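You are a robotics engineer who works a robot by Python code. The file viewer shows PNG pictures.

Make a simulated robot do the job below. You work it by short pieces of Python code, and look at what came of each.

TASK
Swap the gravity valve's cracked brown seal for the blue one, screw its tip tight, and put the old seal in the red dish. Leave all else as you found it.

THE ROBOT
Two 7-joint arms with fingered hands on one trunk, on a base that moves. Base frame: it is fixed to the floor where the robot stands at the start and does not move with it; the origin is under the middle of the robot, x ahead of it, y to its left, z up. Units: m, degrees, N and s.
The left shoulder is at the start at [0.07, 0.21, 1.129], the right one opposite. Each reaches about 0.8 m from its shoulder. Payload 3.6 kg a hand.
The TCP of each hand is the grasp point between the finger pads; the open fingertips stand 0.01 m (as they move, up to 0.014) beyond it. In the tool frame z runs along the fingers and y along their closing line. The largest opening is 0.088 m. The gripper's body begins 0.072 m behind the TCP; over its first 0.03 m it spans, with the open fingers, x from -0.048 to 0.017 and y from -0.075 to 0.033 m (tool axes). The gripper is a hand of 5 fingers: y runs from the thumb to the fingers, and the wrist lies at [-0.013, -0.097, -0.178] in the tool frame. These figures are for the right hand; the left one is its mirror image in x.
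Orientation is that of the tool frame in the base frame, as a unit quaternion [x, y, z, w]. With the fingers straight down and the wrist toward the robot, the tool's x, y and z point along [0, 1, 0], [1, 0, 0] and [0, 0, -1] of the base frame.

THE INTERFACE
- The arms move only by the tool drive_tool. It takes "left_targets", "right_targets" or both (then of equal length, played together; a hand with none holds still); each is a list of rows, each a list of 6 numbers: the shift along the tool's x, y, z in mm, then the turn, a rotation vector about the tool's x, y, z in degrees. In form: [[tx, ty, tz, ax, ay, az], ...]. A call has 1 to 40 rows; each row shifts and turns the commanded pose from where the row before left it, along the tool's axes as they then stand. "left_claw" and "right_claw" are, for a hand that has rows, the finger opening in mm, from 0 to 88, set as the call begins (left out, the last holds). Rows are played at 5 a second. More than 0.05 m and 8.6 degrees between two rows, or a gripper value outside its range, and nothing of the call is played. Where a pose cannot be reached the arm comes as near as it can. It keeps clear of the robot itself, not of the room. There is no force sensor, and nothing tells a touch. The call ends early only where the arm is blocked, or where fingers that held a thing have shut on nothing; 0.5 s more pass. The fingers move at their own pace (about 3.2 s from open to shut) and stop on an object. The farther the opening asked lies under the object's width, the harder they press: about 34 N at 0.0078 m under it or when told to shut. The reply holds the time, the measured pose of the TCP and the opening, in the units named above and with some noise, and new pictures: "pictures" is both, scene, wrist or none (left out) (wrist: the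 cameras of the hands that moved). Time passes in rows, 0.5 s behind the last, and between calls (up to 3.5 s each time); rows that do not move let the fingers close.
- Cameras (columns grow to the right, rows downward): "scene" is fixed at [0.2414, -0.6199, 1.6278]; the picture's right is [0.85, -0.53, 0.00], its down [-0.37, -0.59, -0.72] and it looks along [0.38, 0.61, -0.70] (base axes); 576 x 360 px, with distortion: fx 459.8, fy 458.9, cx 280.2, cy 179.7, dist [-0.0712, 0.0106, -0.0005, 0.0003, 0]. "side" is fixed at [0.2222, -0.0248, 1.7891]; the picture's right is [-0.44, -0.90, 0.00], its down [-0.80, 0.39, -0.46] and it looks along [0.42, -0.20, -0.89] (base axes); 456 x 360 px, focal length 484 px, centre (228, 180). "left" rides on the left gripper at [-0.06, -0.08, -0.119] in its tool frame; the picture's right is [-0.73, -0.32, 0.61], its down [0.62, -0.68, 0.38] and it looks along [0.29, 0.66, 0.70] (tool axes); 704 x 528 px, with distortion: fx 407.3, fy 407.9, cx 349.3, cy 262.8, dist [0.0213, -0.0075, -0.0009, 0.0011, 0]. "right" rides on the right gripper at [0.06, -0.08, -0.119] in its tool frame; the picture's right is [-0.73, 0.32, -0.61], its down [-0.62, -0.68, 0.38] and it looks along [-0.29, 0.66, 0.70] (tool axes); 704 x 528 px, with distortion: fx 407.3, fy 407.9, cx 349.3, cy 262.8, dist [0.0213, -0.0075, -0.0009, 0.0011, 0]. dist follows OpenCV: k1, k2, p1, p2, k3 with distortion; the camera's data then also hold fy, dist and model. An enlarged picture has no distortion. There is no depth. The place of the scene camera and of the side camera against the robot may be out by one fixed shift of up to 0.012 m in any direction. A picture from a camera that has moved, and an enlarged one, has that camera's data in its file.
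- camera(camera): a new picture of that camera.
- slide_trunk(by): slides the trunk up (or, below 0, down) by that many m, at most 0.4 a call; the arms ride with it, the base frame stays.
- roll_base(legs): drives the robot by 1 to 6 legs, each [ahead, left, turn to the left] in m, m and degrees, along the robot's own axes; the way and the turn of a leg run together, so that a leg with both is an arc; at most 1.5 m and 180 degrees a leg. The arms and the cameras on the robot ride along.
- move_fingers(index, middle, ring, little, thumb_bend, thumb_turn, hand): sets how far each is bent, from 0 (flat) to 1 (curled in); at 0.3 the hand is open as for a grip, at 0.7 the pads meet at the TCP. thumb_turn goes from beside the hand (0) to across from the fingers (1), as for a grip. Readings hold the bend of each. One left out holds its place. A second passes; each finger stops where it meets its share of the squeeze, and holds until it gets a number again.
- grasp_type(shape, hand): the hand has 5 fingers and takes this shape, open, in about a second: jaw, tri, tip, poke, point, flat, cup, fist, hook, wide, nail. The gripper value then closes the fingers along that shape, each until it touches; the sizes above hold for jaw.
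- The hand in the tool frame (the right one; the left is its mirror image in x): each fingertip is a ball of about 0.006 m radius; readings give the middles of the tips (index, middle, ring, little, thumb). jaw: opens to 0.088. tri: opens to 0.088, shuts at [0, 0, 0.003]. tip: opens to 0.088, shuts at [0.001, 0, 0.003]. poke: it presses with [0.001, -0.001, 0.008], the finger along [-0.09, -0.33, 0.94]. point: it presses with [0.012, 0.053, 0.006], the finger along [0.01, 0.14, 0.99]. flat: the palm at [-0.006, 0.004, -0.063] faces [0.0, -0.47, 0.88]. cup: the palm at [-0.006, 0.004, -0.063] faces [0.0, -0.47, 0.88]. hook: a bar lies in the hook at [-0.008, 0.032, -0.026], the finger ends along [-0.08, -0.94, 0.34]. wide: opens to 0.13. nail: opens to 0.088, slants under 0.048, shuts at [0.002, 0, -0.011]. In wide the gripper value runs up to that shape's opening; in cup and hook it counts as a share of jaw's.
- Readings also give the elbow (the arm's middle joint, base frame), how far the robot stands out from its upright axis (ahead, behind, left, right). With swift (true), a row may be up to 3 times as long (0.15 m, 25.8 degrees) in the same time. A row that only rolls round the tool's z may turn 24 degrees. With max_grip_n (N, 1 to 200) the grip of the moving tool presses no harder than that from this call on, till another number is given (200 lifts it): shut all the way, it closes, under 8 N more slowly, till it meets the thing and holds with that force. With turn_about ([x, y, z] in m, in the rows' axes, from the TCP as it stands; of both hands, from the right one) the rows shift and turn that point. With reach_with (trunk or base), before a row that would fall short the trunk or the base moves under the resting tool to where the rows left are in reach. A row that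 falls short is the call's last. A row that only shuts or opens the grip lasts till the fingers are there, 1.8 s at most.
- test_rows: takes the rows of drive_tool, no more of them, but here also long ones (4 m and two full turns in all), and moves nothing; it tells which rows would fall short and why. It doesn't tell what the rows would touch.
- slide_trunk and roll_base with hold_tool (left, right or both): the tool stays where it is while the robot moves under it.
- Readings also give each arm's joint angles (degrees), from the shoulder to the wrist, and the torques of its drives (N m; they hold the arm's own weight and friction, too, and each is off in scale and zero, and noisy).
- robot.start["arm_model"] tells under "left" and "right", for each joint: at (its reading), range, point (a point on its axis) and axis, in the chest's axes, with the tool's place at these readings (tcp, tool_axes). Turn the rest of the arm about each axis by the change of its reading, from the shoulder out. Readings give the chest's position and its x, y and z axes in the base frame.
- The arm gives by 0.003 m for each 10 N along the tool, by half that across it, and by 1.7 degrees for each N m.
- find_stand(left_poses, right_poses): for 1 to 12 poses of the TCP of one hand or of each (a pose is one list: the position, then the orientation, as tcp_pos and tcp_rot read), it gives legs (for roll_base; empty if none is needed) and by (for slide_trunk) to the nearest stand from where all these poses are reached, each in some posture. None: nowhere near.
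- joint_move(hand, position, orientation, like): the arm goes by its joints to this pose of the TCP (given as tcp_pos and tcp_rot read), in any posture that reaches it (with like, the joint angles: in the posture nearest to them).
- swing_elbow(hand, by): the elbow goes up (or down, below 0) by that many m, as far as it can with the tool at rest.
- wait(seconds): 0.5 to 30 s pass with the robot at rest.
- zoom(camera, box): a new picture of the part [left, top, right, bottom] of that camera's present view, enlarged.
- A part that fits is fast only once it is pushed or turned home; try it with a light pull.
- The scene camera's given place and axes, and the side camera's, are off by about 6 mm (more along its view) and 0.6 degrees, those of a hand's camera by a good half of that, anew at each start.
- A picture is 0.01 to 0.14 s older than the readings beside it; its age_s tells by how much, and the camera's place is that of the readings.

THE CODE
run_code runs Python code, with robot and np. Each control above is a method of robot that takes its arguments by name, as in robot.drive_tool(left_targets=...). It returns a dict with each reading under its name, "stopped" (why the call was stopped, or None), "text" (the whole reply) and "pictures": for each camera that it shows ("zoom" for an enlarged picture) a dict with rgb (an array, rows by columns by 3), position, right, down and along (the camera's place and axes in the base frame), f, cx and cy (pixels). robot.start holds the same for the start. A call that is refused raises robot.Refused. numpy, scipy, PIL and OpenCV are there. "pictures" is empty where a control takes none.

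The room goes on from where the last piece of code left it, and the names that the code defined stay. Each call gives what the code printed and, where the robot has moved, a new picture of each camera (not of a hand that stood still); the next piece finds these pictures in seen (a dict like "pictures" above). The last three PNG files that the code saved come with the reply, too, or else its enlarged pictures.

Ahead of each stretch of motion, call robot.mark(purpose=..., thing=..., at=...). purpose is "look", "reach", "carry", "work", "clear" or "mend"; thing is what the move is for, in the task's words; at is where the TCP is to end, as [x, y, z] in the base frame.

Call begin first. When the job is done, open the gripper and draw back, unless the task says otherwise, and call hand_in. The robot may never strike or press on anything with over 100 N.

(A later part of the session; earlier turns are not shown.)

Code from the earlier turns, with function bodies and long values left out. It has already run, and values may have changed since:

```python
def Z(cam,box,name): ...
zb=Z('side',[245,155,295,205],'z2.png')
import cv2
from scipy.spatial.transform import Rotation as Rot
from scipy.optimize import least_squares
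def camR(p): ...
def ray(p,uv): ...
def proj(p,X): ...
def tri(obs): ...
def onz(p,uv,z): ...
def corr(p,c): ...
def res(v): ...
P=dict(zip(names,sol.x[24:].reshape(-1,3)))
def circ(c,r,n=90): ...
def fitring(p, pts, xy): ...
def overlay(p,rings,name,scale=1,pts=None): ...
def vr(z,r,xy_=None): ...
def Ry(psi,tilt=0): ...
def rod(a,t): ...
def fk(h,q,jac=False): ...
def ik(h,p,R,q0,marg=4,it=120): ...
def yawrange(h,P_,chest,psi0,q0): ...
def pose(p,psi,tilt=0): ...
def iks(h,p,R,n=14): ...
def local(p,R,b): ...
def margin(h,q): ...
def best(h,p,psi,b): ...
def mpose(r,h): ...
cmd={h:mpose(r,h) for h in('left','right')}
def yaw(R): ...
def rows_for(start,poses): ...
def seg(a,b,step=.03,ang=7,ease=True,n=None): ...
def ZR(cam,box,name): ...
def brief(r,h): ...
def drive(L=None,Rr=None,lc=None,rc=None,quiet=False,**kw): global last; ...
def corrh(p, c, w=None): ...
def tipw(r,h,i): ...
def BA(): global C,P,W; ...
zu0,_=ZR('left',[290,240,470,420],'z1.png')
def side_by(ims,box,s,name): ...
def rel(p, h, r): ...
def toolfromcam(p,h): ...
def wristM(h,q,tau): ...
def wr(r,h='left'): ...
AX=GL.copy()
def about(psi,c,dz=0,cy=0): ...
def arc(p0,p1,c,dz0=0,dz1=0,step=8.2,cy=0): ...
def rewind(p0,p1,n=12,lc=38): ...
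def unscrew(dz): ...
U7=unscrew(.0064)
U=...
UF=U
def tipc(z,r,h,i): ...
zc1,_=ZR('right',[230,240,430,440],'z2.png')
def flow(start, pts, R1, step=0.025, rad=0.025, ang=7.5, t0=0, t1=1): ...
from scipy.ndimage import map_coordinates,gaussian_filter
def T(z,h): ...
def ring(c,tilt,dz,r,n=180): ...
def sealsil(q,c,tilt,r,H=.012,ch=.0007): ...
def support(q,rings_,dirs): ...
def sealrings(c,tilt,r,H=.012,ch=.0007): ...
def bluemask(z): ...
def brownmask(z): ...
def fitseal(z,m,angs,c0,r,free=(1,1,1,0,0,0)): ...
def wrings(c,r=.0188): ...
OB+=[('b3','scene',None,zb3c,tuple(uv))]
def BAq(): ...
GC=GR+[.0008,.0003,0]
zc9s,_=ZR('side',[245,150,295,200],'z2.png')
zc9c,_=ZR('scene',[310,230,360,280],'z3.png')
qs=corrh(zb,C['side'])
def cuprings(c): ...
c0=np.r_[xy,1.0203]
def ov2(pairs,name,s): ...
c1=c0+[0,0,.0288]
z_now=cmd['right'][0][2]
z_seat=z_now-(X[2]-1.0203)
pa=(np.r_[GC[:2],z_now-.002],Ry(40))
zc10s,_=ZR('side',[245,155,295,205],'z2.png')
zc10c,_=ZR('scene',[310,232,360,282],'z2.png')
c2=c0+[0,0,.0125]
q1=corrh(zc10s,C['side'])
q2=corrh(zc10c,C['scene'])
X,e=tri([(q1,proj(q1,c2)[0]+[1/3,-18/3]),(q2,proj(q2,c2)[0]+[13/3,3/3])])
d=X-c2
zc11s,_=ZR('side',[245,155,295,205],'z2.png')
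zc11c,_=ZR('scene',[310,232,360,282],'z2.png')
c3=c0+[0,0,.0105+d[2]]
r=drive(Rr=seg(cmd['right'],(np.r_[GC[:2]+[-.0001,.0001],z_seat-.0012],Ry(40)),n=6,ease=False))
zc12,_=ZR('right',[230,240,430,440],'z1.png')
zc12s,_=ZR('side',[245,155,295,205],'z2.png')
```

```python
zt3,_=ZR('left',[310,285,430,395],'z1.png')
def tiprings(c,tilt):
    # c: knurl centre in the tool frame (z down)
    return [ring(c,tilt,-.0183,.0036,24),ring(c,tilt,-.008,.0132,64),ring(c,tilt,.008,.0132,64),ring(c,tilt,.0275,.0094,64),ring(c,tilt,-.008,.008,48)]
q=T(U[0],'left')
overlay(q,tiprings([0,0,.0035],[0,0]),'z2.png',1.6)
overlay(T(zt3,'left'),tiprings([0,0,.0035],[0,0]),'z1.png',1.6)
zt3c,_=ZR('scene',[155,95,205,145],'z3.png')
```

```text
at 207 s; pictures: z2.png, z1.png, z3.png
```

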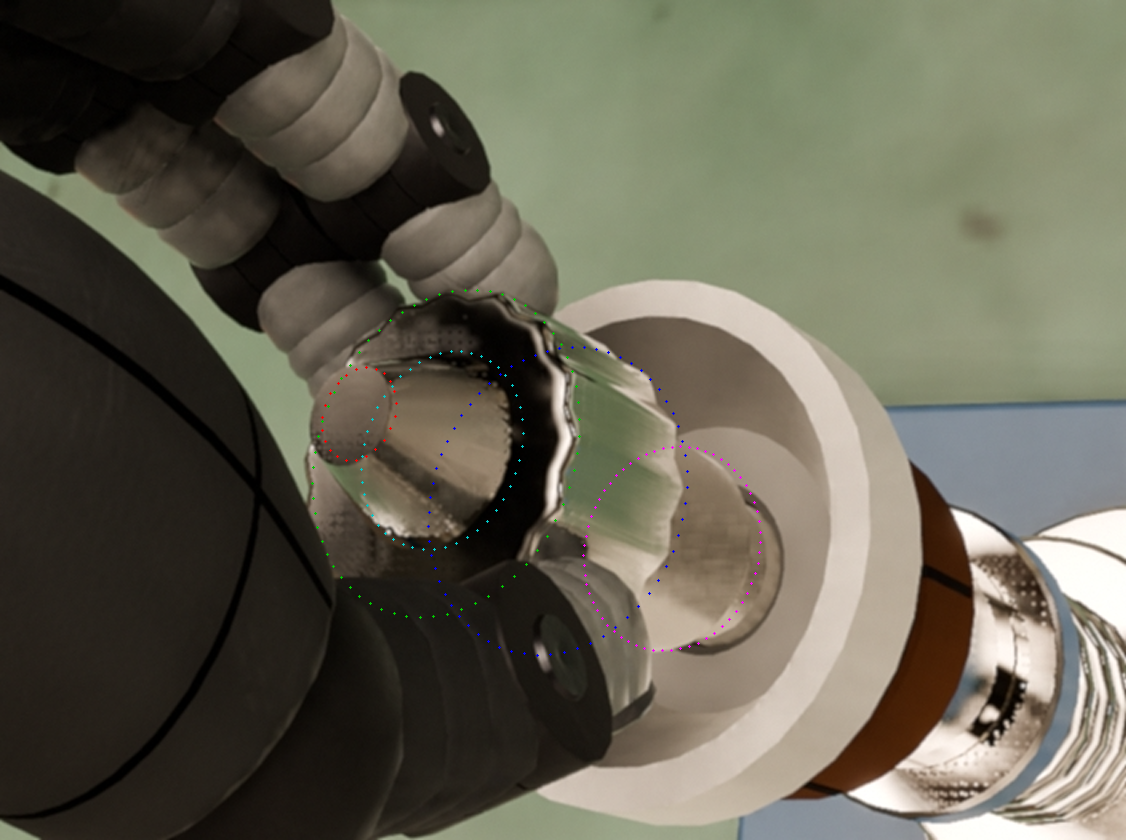

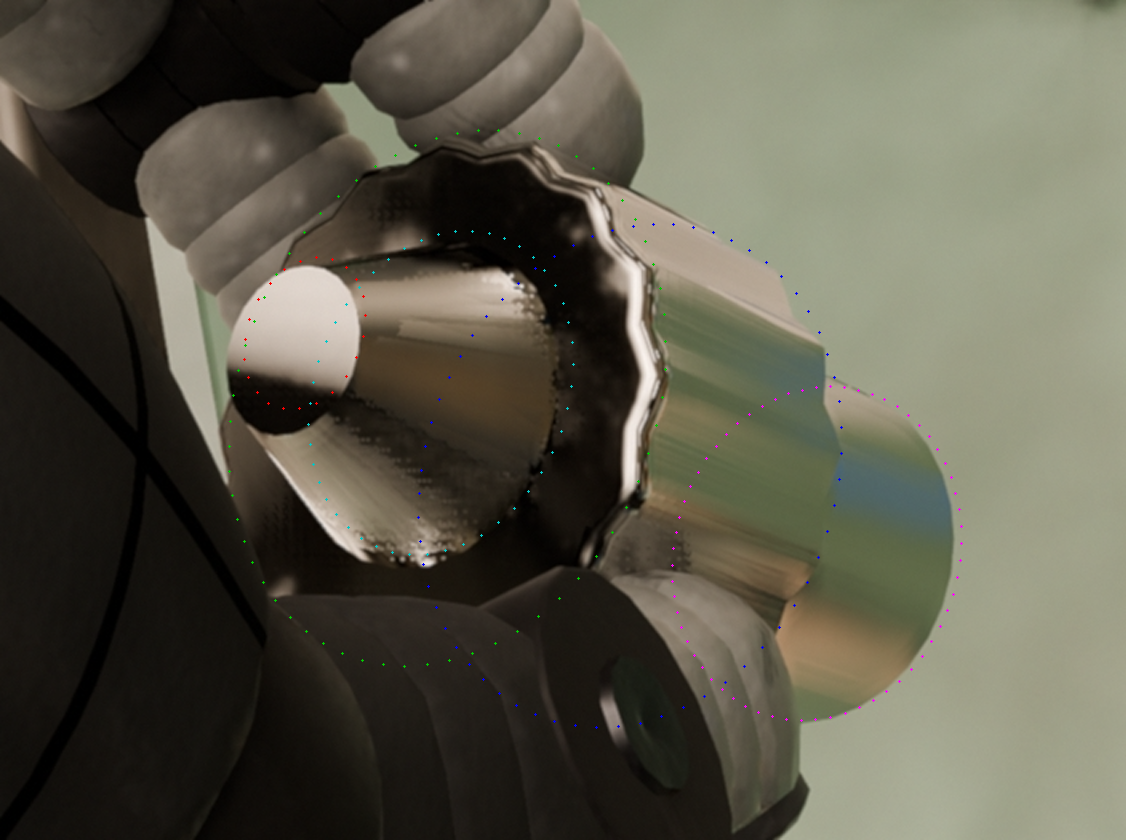

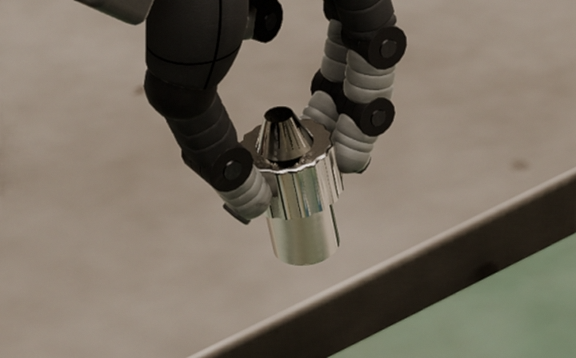

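```python
RP=np.array([.53,-.60,1.10])
robot.mark(purpose='clear',thing="valve's white cup",at=RP.tolist())
r=drive(Rr=[cmd['right']],rc=62,quiet=True)
HL=np.r_[AX[:2],1.062]
robot.mark(purpose='carry',thing="gravity valve's tip",at=[AX[0],AX[1],1.044])
Rp=flow(cmd['right'],[[GC[0],GC[1],1.07],RP],Ry(15),step=.04,rad=[.025],t0=.2,t1=1)
Lp=[cmd['left']]*6+flow(cmd['left'],[[HL[0],HL[1],1.10],HL],Ry(35),step=.036,rad=[.025],t0=0,t1=.85)
r=drive(L=Lp,Rr=Rp);wr(r)
zt4,_=ZR('left',[290,240,470,420],'z1.png')
zt4b,_=ZR('left',[400,290,690,528],'z2.png')
zt4c,_=ZR('scene',[310,225,360,275],'z3.png')
```

```text
t 214.8 stopped None left [ 0.5647 -0.2746  1.0565] yaw 34.8 zax [ 0.0018 -0.0009 -1.    ] open 0.0192 err mm [-1.   3.5 -5.5]
   q [103.9, -7.9, -121.4, 98.3, 71.0, -80.7, 137.2] tau [12.31, 1.56, 5.19, -1.69, -0.36, -0.29, -0.01] chest [0.1121, -0.2704, 1.337]
   bend [0.63, 0.62, 1.0, 1.0, 0.59, 1.0] tips [[-0.0078, 0.014, 0.0036], [0.0073, 0.0149, 0.0025], [0.022, -0.0037, -0.0552], [0.0304, -0.0047, -0.0589], [0.001, -0.0169, 0.0017]]
t 214.8 stopped None right [ 0.5288 -0.599   1.101 ] yaw 14.9 zax [ 0.0009  0.0044 -1.    ] open 0.0624 err mm [-1.2  1.   1. ]
   q [78.5, 107.5, -93.4, 133.5, 65.0, -43.1, 29.2] tau [2.11, 1.86, 5.57, 0.55, -0.18, 0.41, 0.07] chest [0.1121, -0.2704, 1.337]
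   bend [0.42, 0.42, 0.95, 0.96, 0.41, 0.99] tips [[0.0073, 0.0366, 0.0031], [-0.0084, 0.0363, 0.0034], [-0.021, -0.006, -0.0455], [-0.0295, -0.0077, -0.0518], [0.0004, -0.0385, 0.003]]
   M [-0.4595 -0.0494  0.0497] Fx -0.3 Tz 0.02
at 215 s; pictures: scene, right, left, side, z1.png, z2.png, z3.png
```

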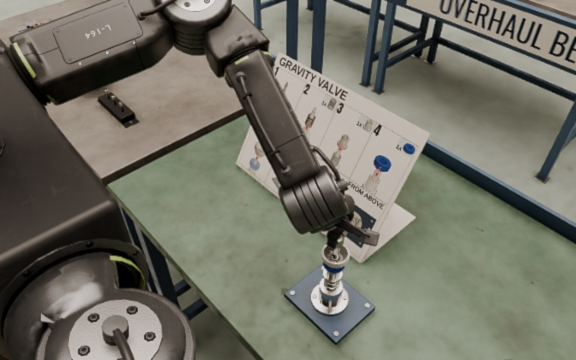

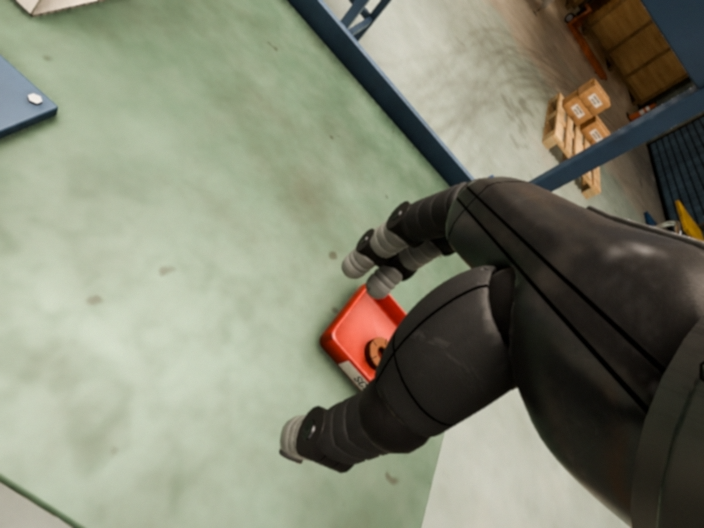

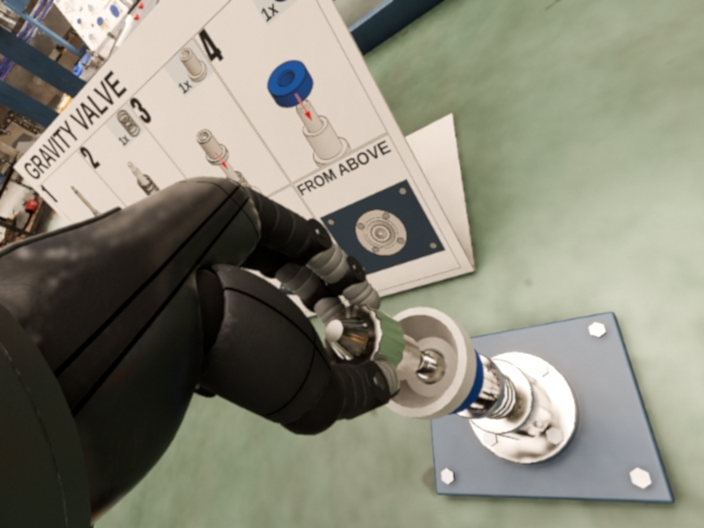

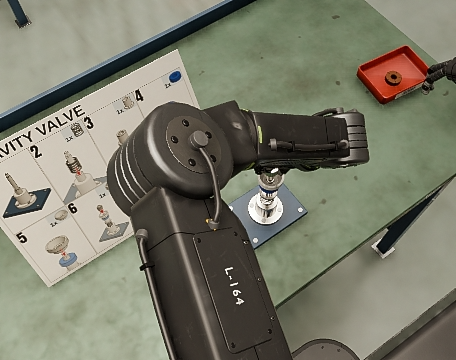

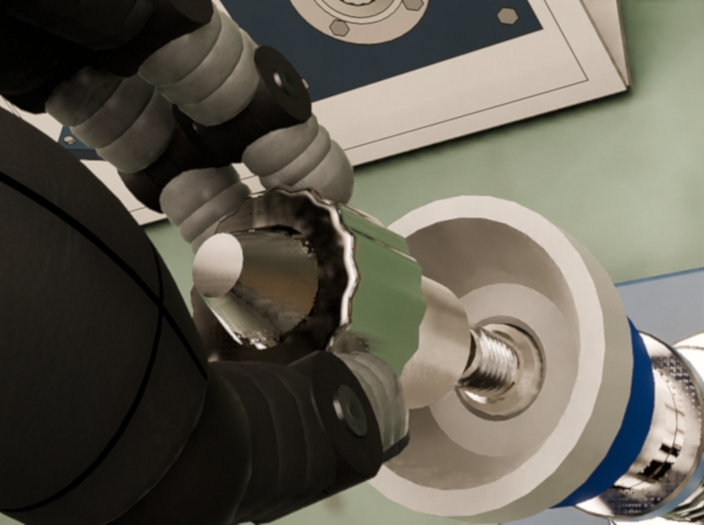

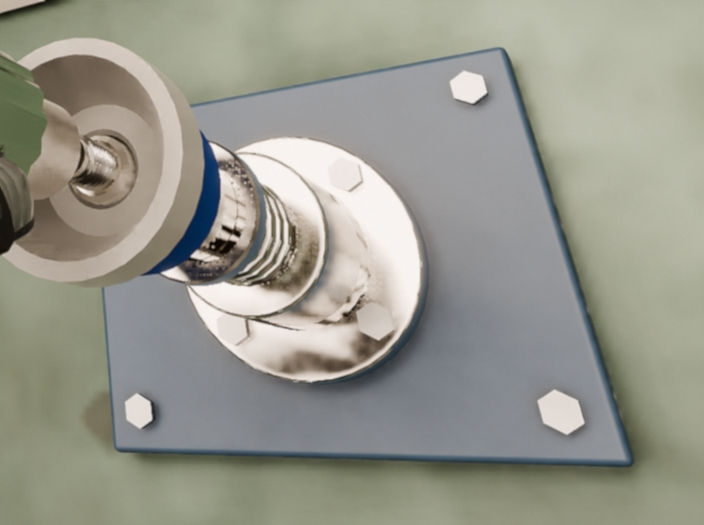

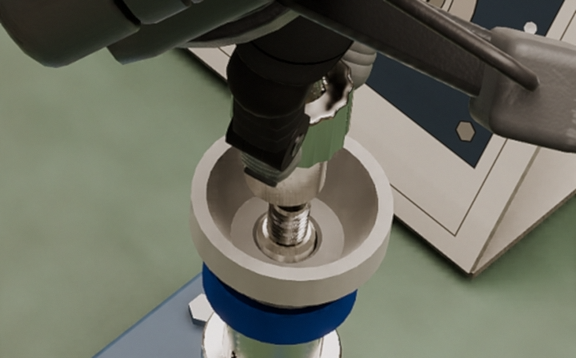

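```python
OB+=[('FR','left','left7',zt4b,(468.5,87)),('NR','left','left7',zt4b,(561.5,412)),('NL','left','left7',zt4b,(139,411)),('bb','left','left7',zt4,(508,16))]
BAq();xy=P['stem'][:2]
ql=corrh(zt4,C['left'],W['left7']);qc4=corrh(zt4c,C['scene'])
def fitc(views,c0,r):
    def f(v):
        o=[]
        for q,pts in views:
            uv=proj(q,circ(v,r,720))
            cen=uv.mean(0)
            for p in pts:
                i=np.argmin(np.linalg.norm(uv-p,axis=1));t=uv[(i+1)%719]-uv[i-1 if i else 718];n=np.array([t[1],-t[0]]);n/=np.linalg.norm(n)
                o.append(n@(p-uv[i]))
        return o
    s=least_squares(f,c0,x_scale=1e-3,diff_step=1e-5);print(np.round(s.fun,1));return s.x
X=fitc([(ql,np.array([(440,282),(461,302),(470,335),(462,372),(440,398),(415,408)])),(qc4,np.array([(246,178),(258,197),(285,207),(312,199),(325,180)]))],np.r_[xy,1.026],.0091)
print((X-P['stem'])*1000)
ov2([(ql,[circ(X,.0091),circ(np.r_[xy,X[2]],.0091),vr(1.0083,.007)],(350,220,590,460)),(qc4,[circ(X,.0091),circ(np.r_[xy,X[2]],.0091),vr(1.0083,.007)],(170,60,410,300))],'z2.png',3)
```

```text
cost 30.250621971746927
[-2.7  0.4  2.4  1.8  0.2 -2.2 -0.4 -1.8 -2.4 -1.6 -2.4]
[-0.3452  2.5948  7.0141]
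at 215 s; pictures: z2.png
```

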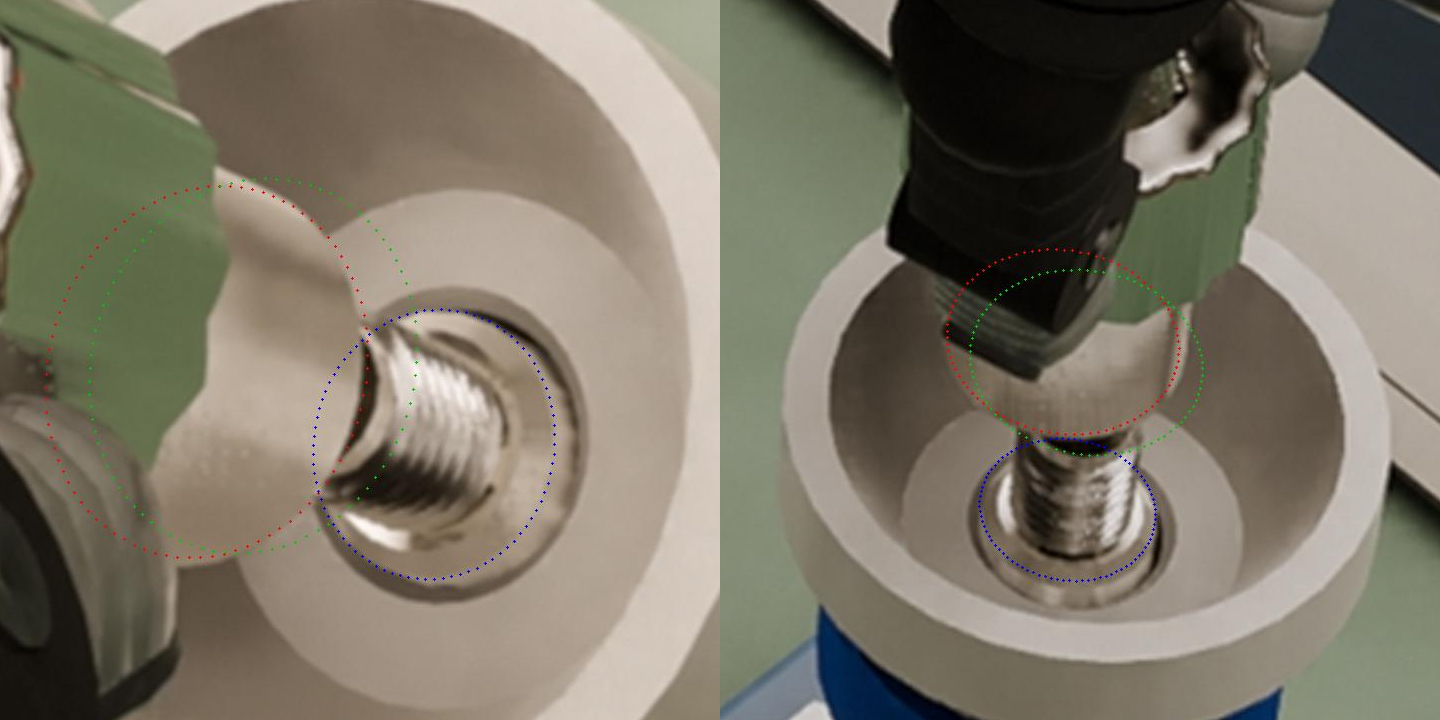

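```python
ptsL=np.array([(440,282),(461,302),(470,335),(462,372),(440,398),(415,408)]);ptsC=np.array([(246,178),(258,197),(285,207),(312,199),(325,180)])
X=fitc([(ql,ptsL),(qc4,ptsC)],np.r_[xy,1.026],.0095);print((X-P['stem'])*1000)
q3=corrh(zu0,C['left'],W['left3'])
print('original shank end',fitring(q3,[(440,282),(460,300),(469,333),(461,368),(440,395),(415,405)],xy))
p,R=toolfromcam(zt4,'left');R=Rot.from_rotvec(W['left7'][3:]).as_matrix()@R;p=p+W['left7'][:3]
print('stem in tool',R.T@(P['stem']-p)*1000,'end in tool',R.T@(X-p)*1000,'tcp',p)
```

```text
[-0.4  1.   1.8  1.2  0.4 -0.5  1.3 -1.4 -2.8 -1.9 -1.7]
[-0.2728  2.9872  7.2151]
original shank end (array([1.0105, 0.0094]), array([-0.05,  0.04, -0.02, -0.07,  0.08,  0.02]))
stem in tool [-2.443  -1.6888 37.3209] end in tool [ 0.1453 -0.2186 30.0967] tcp [ 0.5639 -0.2733  1.0577]
at 215 s; pictures: none, as the robot has not moved
```

```python
AX[:2]+=[.0003,-.0026]
z_now=cmd['left'][0][2]
r=drive(L=[(np.r_[AX[:2]+[0,.0008],z_now-.0015],Ry(35)),(np.r_[AX[:2],z_now-.004],Ry(35)),(np.r_[AX[:2],z_now-.006],Ry(35))]);wr(r)
zt5,_=ZR('left',[290,240,470,420],'z1.png')
zt5b,_=ZR('left',[400,290,690,528],'z1.png')
zt5c,_=ZR('scene',[310,225,360,275],'z2.png')
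def blob(z,uv,rad=34):
    a=z['rgb'].astype(float);x,y=int(uv[0]),int(uv[1]);w=a[max(y-rad,0):y+rad,max(x-rad,0):x+rad,0]
    m=(w>(np.percentile(w,20)+w.max())/2).astype(np.uint8);n,l,st,ce=cv2.connectedComponentsWithStats(m);k=1+np.argmax(st[1:,4]);return tuple(ce[k]+[max(x-rad,0),max(y-rad,0)])
def addview(z,vw,ks=('FR','NR','NL')):
    global OB
    q=corrh(z,C['left'])
    for k in ks:
        uv=proj(q,P[k])[0];b=blob(z,blob(z,uv,26),26);print(k,np.round(uv),np.round(b,1));OB.append((k,'left',vw,z,b))
addview(zt5b,'left8');BAq();xy=P['stem'][:2]
p,R=toolfromcam(zt5,'left');R=Rot.from_rotvec(W['left8'][3:]).as_matrix()@R;p=p+W['left8'][:3]
X=p+R@np.array([.00015,-.0002,.0301]);print('end-stem',(X-P['stem'])*1000)
ov2([(corrh(zt5,C['left'],W['left8']),[circ(X,.0094),circ(np.r_[xy,X[2]],.0094),vr(1.0075,.0083)],(350,220,590,460)),(corrh(zt5c,C['scene']),[circ(X,.0094),circ(np.r_[xy,X[2]],.0094),vr(1.0075,.0083)],(170,60,410,300))],'z2.png',3)
```

```text
t 215.7 stopped None left [ 0.5663 -0.2786  1.0518] yaw 34.8 zax [ 0.0018 -0.0009 -1.    ] open 0.0192 err mm [ 0.3  2.1 -4.2]
   q [103.1, -8.7, -121.7, 97.3, 70.7, -80.6, 137.3] tau [11.61, 0.65, 4.92, -1.63, -0.47, -0.39, 0.09] chest [0.1123, -0.2705, 1.337]
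   bend [0.63, 0.62, 1.0, 1.0, 0.59, 1.0] tips [[-0.0078, 0.014, 0.0036], [0.0073, 0.0149, 0.0025], [0.022, -0.0037, -0.0552], [0.0304, -0.0047, -0.0589], [0.001, -0.0169, 0.0017]]
   M [-0.6198 -0.1312 -0.0138] Fx -0.7 Tz -0.08
FR [452.  80.] [452.4  82.9]
NR [542. 405.] [543.  410.4]
NL [122. 406.] [121.1 409.4]
cost 31.27196004033999
end-stem [-0.0099 -0.9673  1.6505]
at 216 s; pictures: scene, left, side, z1.png, z2.png
```

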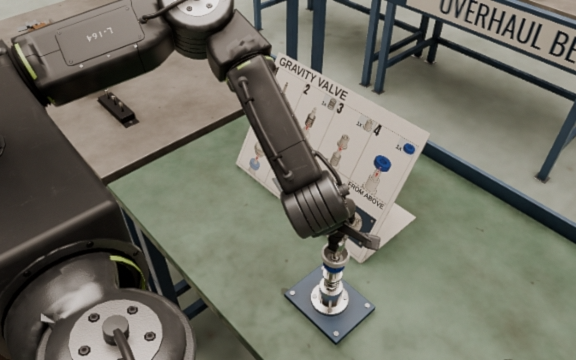

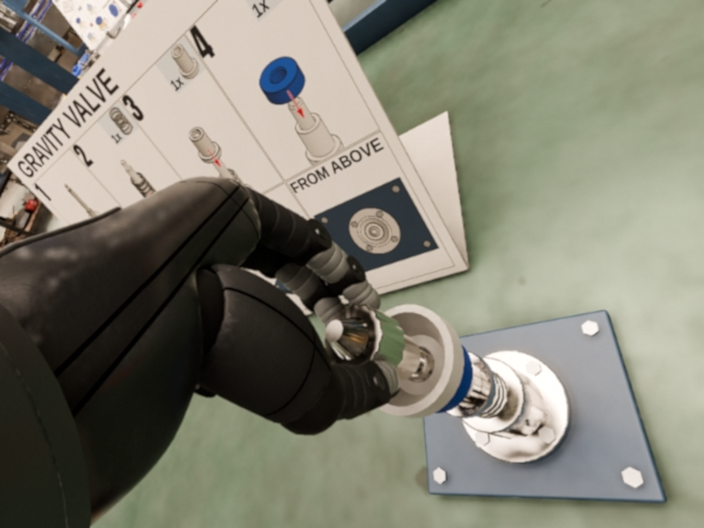

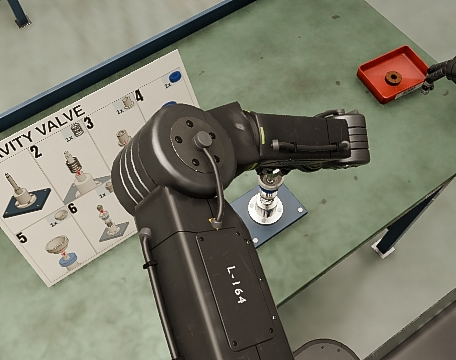

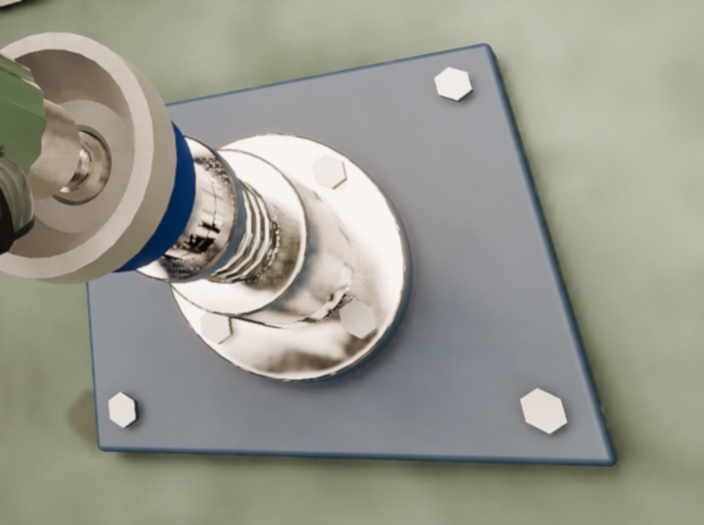

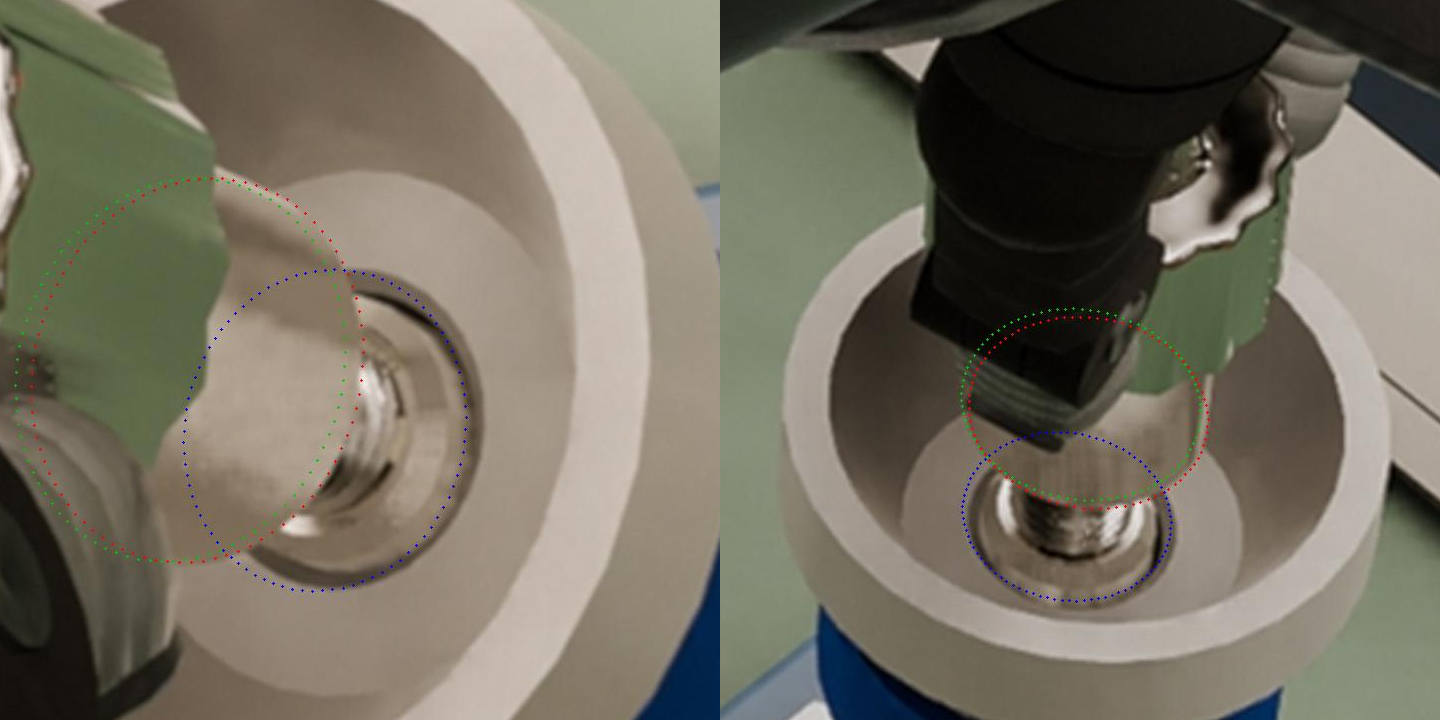

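```python
AX[:2]+=[0,.0005]
z_now=cmd['left'][0][2]
r=drive(L=[(np.r_[AX[:2],z_now-d],Ry(35)) for d in(.0006,.002,.004,.006,.0078)]);wr(r)
zt6,_=ZR('left',[290,240,470,420],'z1.png')
side_by([UF[0]['rgb'],zt6['rgb']],(100,80,600,520),1.3,'z1.png')
zt6c,_=ZR('scene',[310,232,360,282],'z2.png')
side_by([U7[2]['rgb'],zt6c['rgb']],(180,30,400,300),3,'z2.png')
```

```text
t 216.9 stopped None left [ 0.5656 -0.278   1.0447] yaw 34.8 zax [ 0.0018 -0.0009 -1.    ] open 0.0191 err mm [-0.4  2.2 -3.5]
   q [102.2, -8.8, -122.3, 97.1, 69.9, -80.3, 137.7] tau [11.31, 1.62, 3.98, -0.63, 0.01, -0.54, -0.01] chest [0.1117, -0.271, 1.3379]
   bend [0.62, 0.62, 1.0, 1.0, 0.59, 1.0] tips [[-0.0078, 0.014, 0.0036], [0.0073, 0.0149, 0.0025], [0.022, -0.0037, -0.0552], [0.0304, -0.0047, -0.0589], [0.001, -0.0169, 0.0017]]
   M [-0.3914  0.3033 -0.216 ] Fx 1.7 Tz -0.05
at 217 s; pictures: scene, left, side, z1.png, z2.png
```

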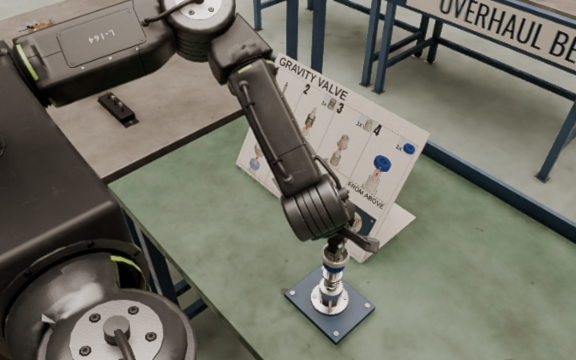

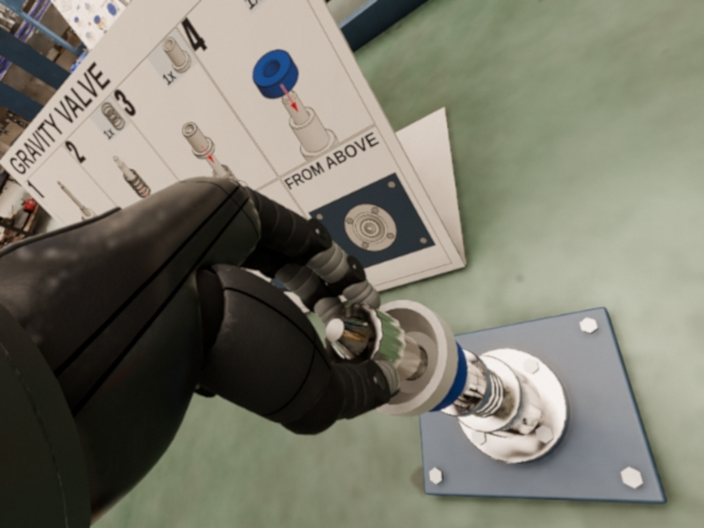

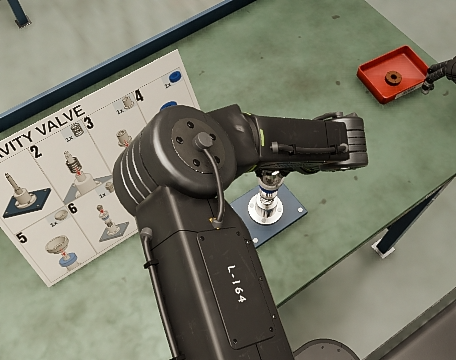

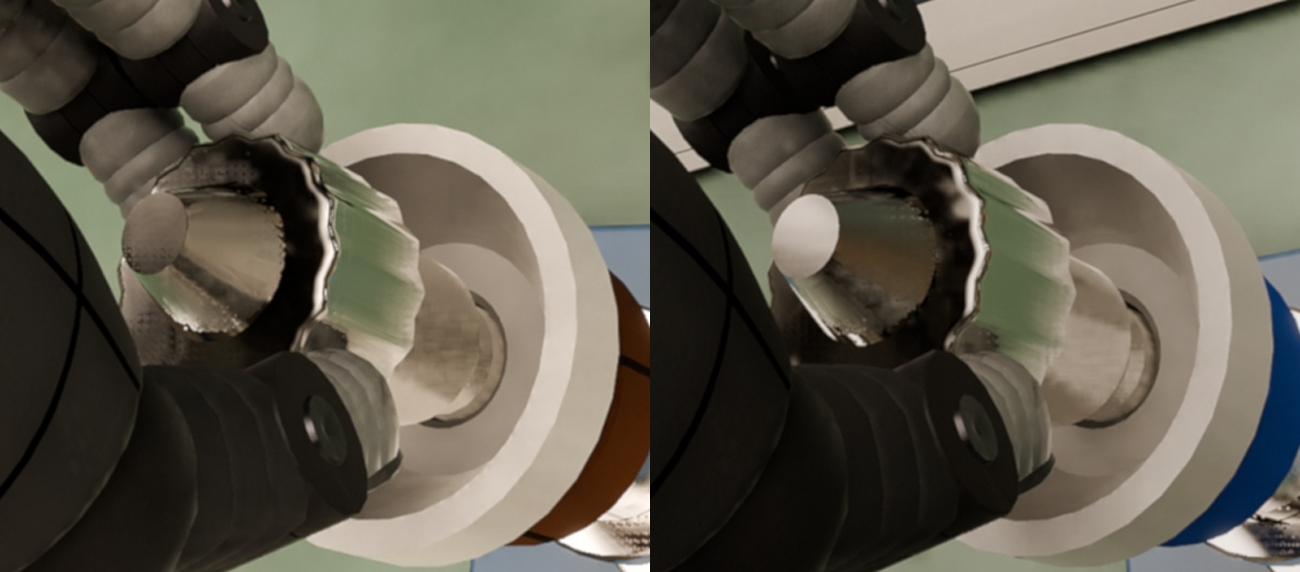

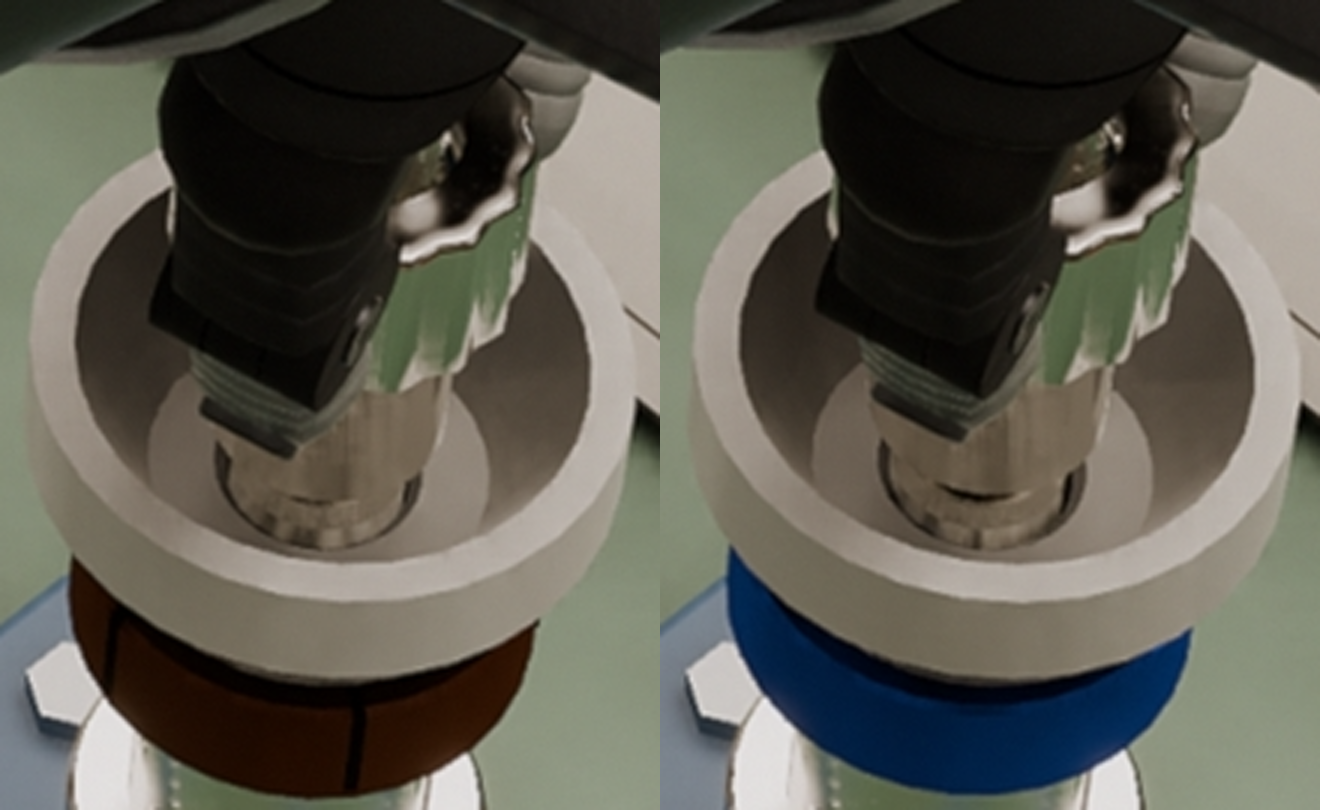

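```python
robot.mark(purpose='work',thing="gravity valve's tip",at=[.565,-.277,1.038])
def turn(p1,psi1,step=8.2):
    p0=cmd['left'][0];psi0=yaw(cmd['left'][1]);n=int(np.ceil(abs(psi1-psi0)/step))+2
    w=np.ones(n);w[0]=w[-1]=.33
    if n>3:w[1]=w[-2]=.7
    return [(p0+(p1-p0)*s,Ry(psi0+(psi1-psi0)*s)) for s in np.cumsum(w)/w.sum()]
r=drive(L=turn(cmd['left'][0]+[-.0004,.0008,-.0016],-145));wr(r)
zt7,_=ZR('left',[290,240,470,420],'z1.png')
side_by([zt6['rgb'],zt7['rgb']],(100,80,600,520),1.3,'z1.png')
zt7s,_=ZR('side',[245,155,295,205],'z2.png')
side_by([UF[3]['rgb'],U7[3]['rgb'],zt7s['rgb']],(170,20,320,230),3,'z2.png')
```

```text
t 222.5 stopped None left [ 0.5646 -0.2758  1.0439] yaw -145.2 zax [ 0.0008 -0.0027 -1.    ] open 0.0191 err mm [-1.   3.6 -2.7]
   q [84.5, 0.9, -105.1, 60.5, 130.4, -79.2, -102.6] tau [13.24, -1.71, 5.2, -0.1, 0.2, 1.06, -0.14] chest [0.1095, -0.2688, 1.3378]
   bend [0.62, 0.62, 1.0, 1.0, 0.59, 1.0] tips [[-0.0065, 0.0145, 0.0028], [0.0073, 0.0149, 0.0025], [0.022, -0.0037, -0.0552], [0.0304, -0.0047, -0.0589], [0.001, -0.0169, 0.0017]]
   M [ 0.0066  0.9505 -0.541 ] Fx 5.3 Tz -0.03
at 223 s; pictures: scene, left, side, z1.png, z2.png
```

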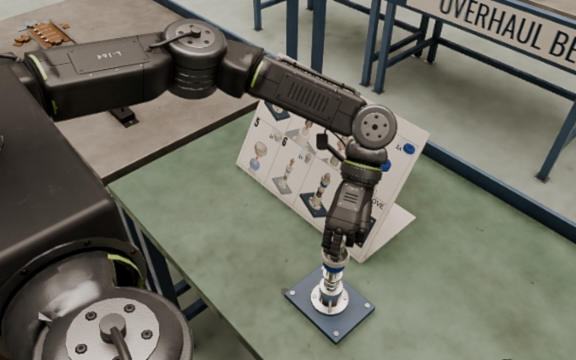

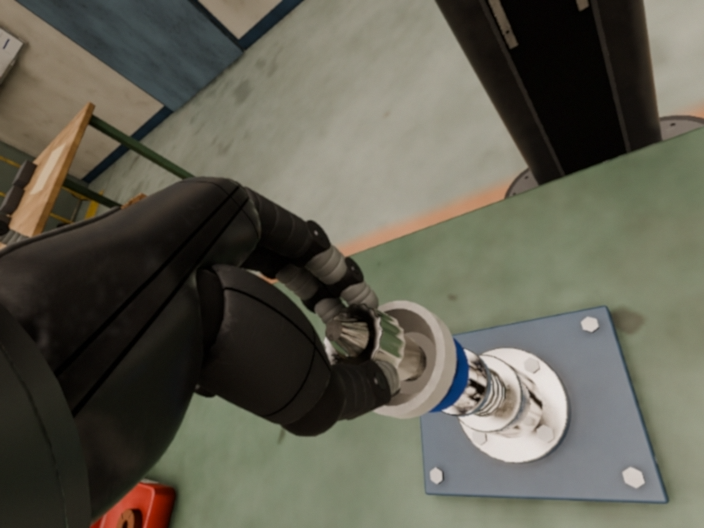

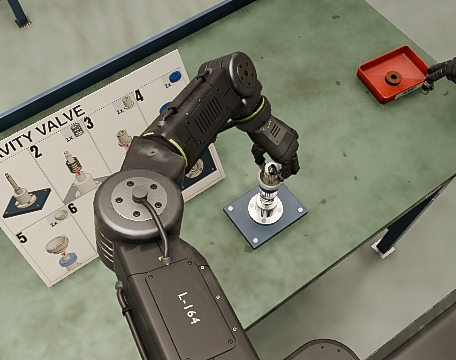

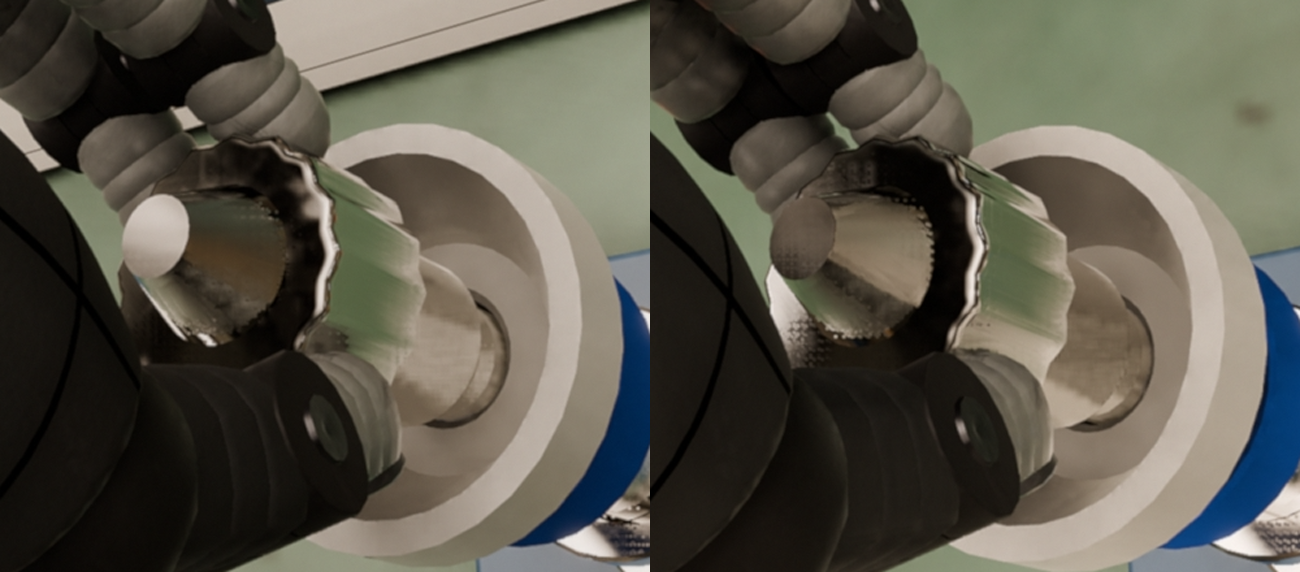

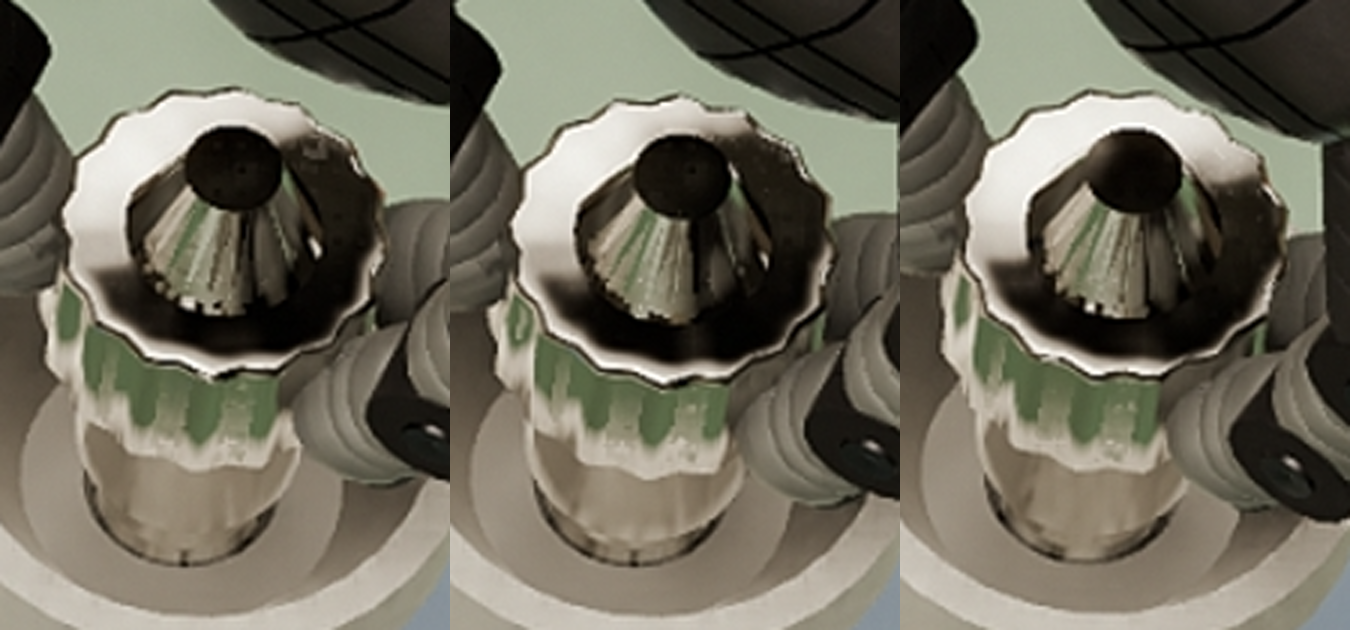

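```python
rise=.00535
def tiptop(z):
    a=gaussian_filter(z['rgb'].astype(float).mean(2),.7)
    return a
def screw(rise,to=-145,grip=15,start=35):
    r=drive(L=[cmd['left']],lc=38,quiet=True)
    zo_=robot.camera(camera='left')['pictures']['left']
    pm=(mpose(r,'left')[0]+toolfromcam(zo_,'left')[0])/2
    e=np.array([.5645,-.2766,1.0388+rise])-pm;print('corr',np.round(e*1000,1))
    e=np.clip(e*.7,-.002,.002)
    a=(cmd['left'][0]+e,Ry(yaw(cmd['left'][1])+3))
    r=drive(L=[a]+seg(a,(a[0],Ry(start)),n=12),quiet=True)
    r=drive(L=[cmd['left']],lc=0,max_grip_n=grip);wr(r)
    z1f,_=ZR('left',[290,240,470,420],'z1.png')
    r=drive(L=turn(cmd['left'][0]-[0,0,.0015*(start-to)/360+.0002],to));wr(r)
    z2f,_=ZR('left',[290,240,470,420],'z1.png')
    side_by([z1f['rgb'],z2f['rgb']],(100,80,600,520),1.3,'z1.png')
    z4,_=ZR('side',[245,155,295,205],'z2.png')
    return z1f,z2f,z4
S2=screw(rise);rise-=.00075
side_by([zb['rgb'],U7[3]['rgb'],S2[2]['rgb']],(170,20,320,230),3,'z2.png')
```

```text
corr [0.1 1.  1.4]
t 228.0 stopped None left [ 0.565  -0.2792  1.043 ] yaw -58.3 zax [-0.0094 -0.011  -0.9999] open 0.0172 err mm [-0.7 -0.5 -4.6]
   q [117.9, -3.3, -147.1, 103.2, 158.5, 6.0, -31.0] tau [13.36, 1.46, 4.01, -2.93, -0.03, 0.73, 0.03] chest [0.1101, -0.2711, 1.3375]
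   bend [0.63, 0.63, 0.99, 1.0, 0.6, 1.0] tips [[-0.0071, 0.015, 0.0028], [0.0071, 0.0139, 0.0031], [0.02, -0.0059, -0.0505], [0.0291, -0.0072, -0.0561], [0.001, -0.0174, 0.0031]]
   M [-0.9207 -0.1098  0.0452] Fx -0.6 Tz -0.01
t 231.6 stopped None left [ 0.5639 -0.2774  1.0425] yaw -164.1 zax [ 0.0055 -0.0192 -0.9998] open 0.0174 err mm [-1.8  1.3 -4.1]
   q [98.3, -13.6, -137.7, 53.2, 163.3, -80.7, -133.1] tau [13.62, -0.98, 3.77, -2.05, 0.56, -0.9, 0.12] chest [0.1136, -0.2692, 1.3362]
   bend [0.63, 0.63, 1.0, 1.0, 0.6, 1.0] tips [[-0.0071, 0.015, 0.0028], [0.0071, 0.0139, 0.0031], [0.0209, -0.0036, -0.0548], [0.0304, -0.0051, -0.0591], [0.001, -0.0174, 0.0031]]
   M [-1.015  -0.298   0.0743] Fx -1.6 Tz -0.09
at 232 s; pictures: scene, left, side, z1.png, z2.png
```

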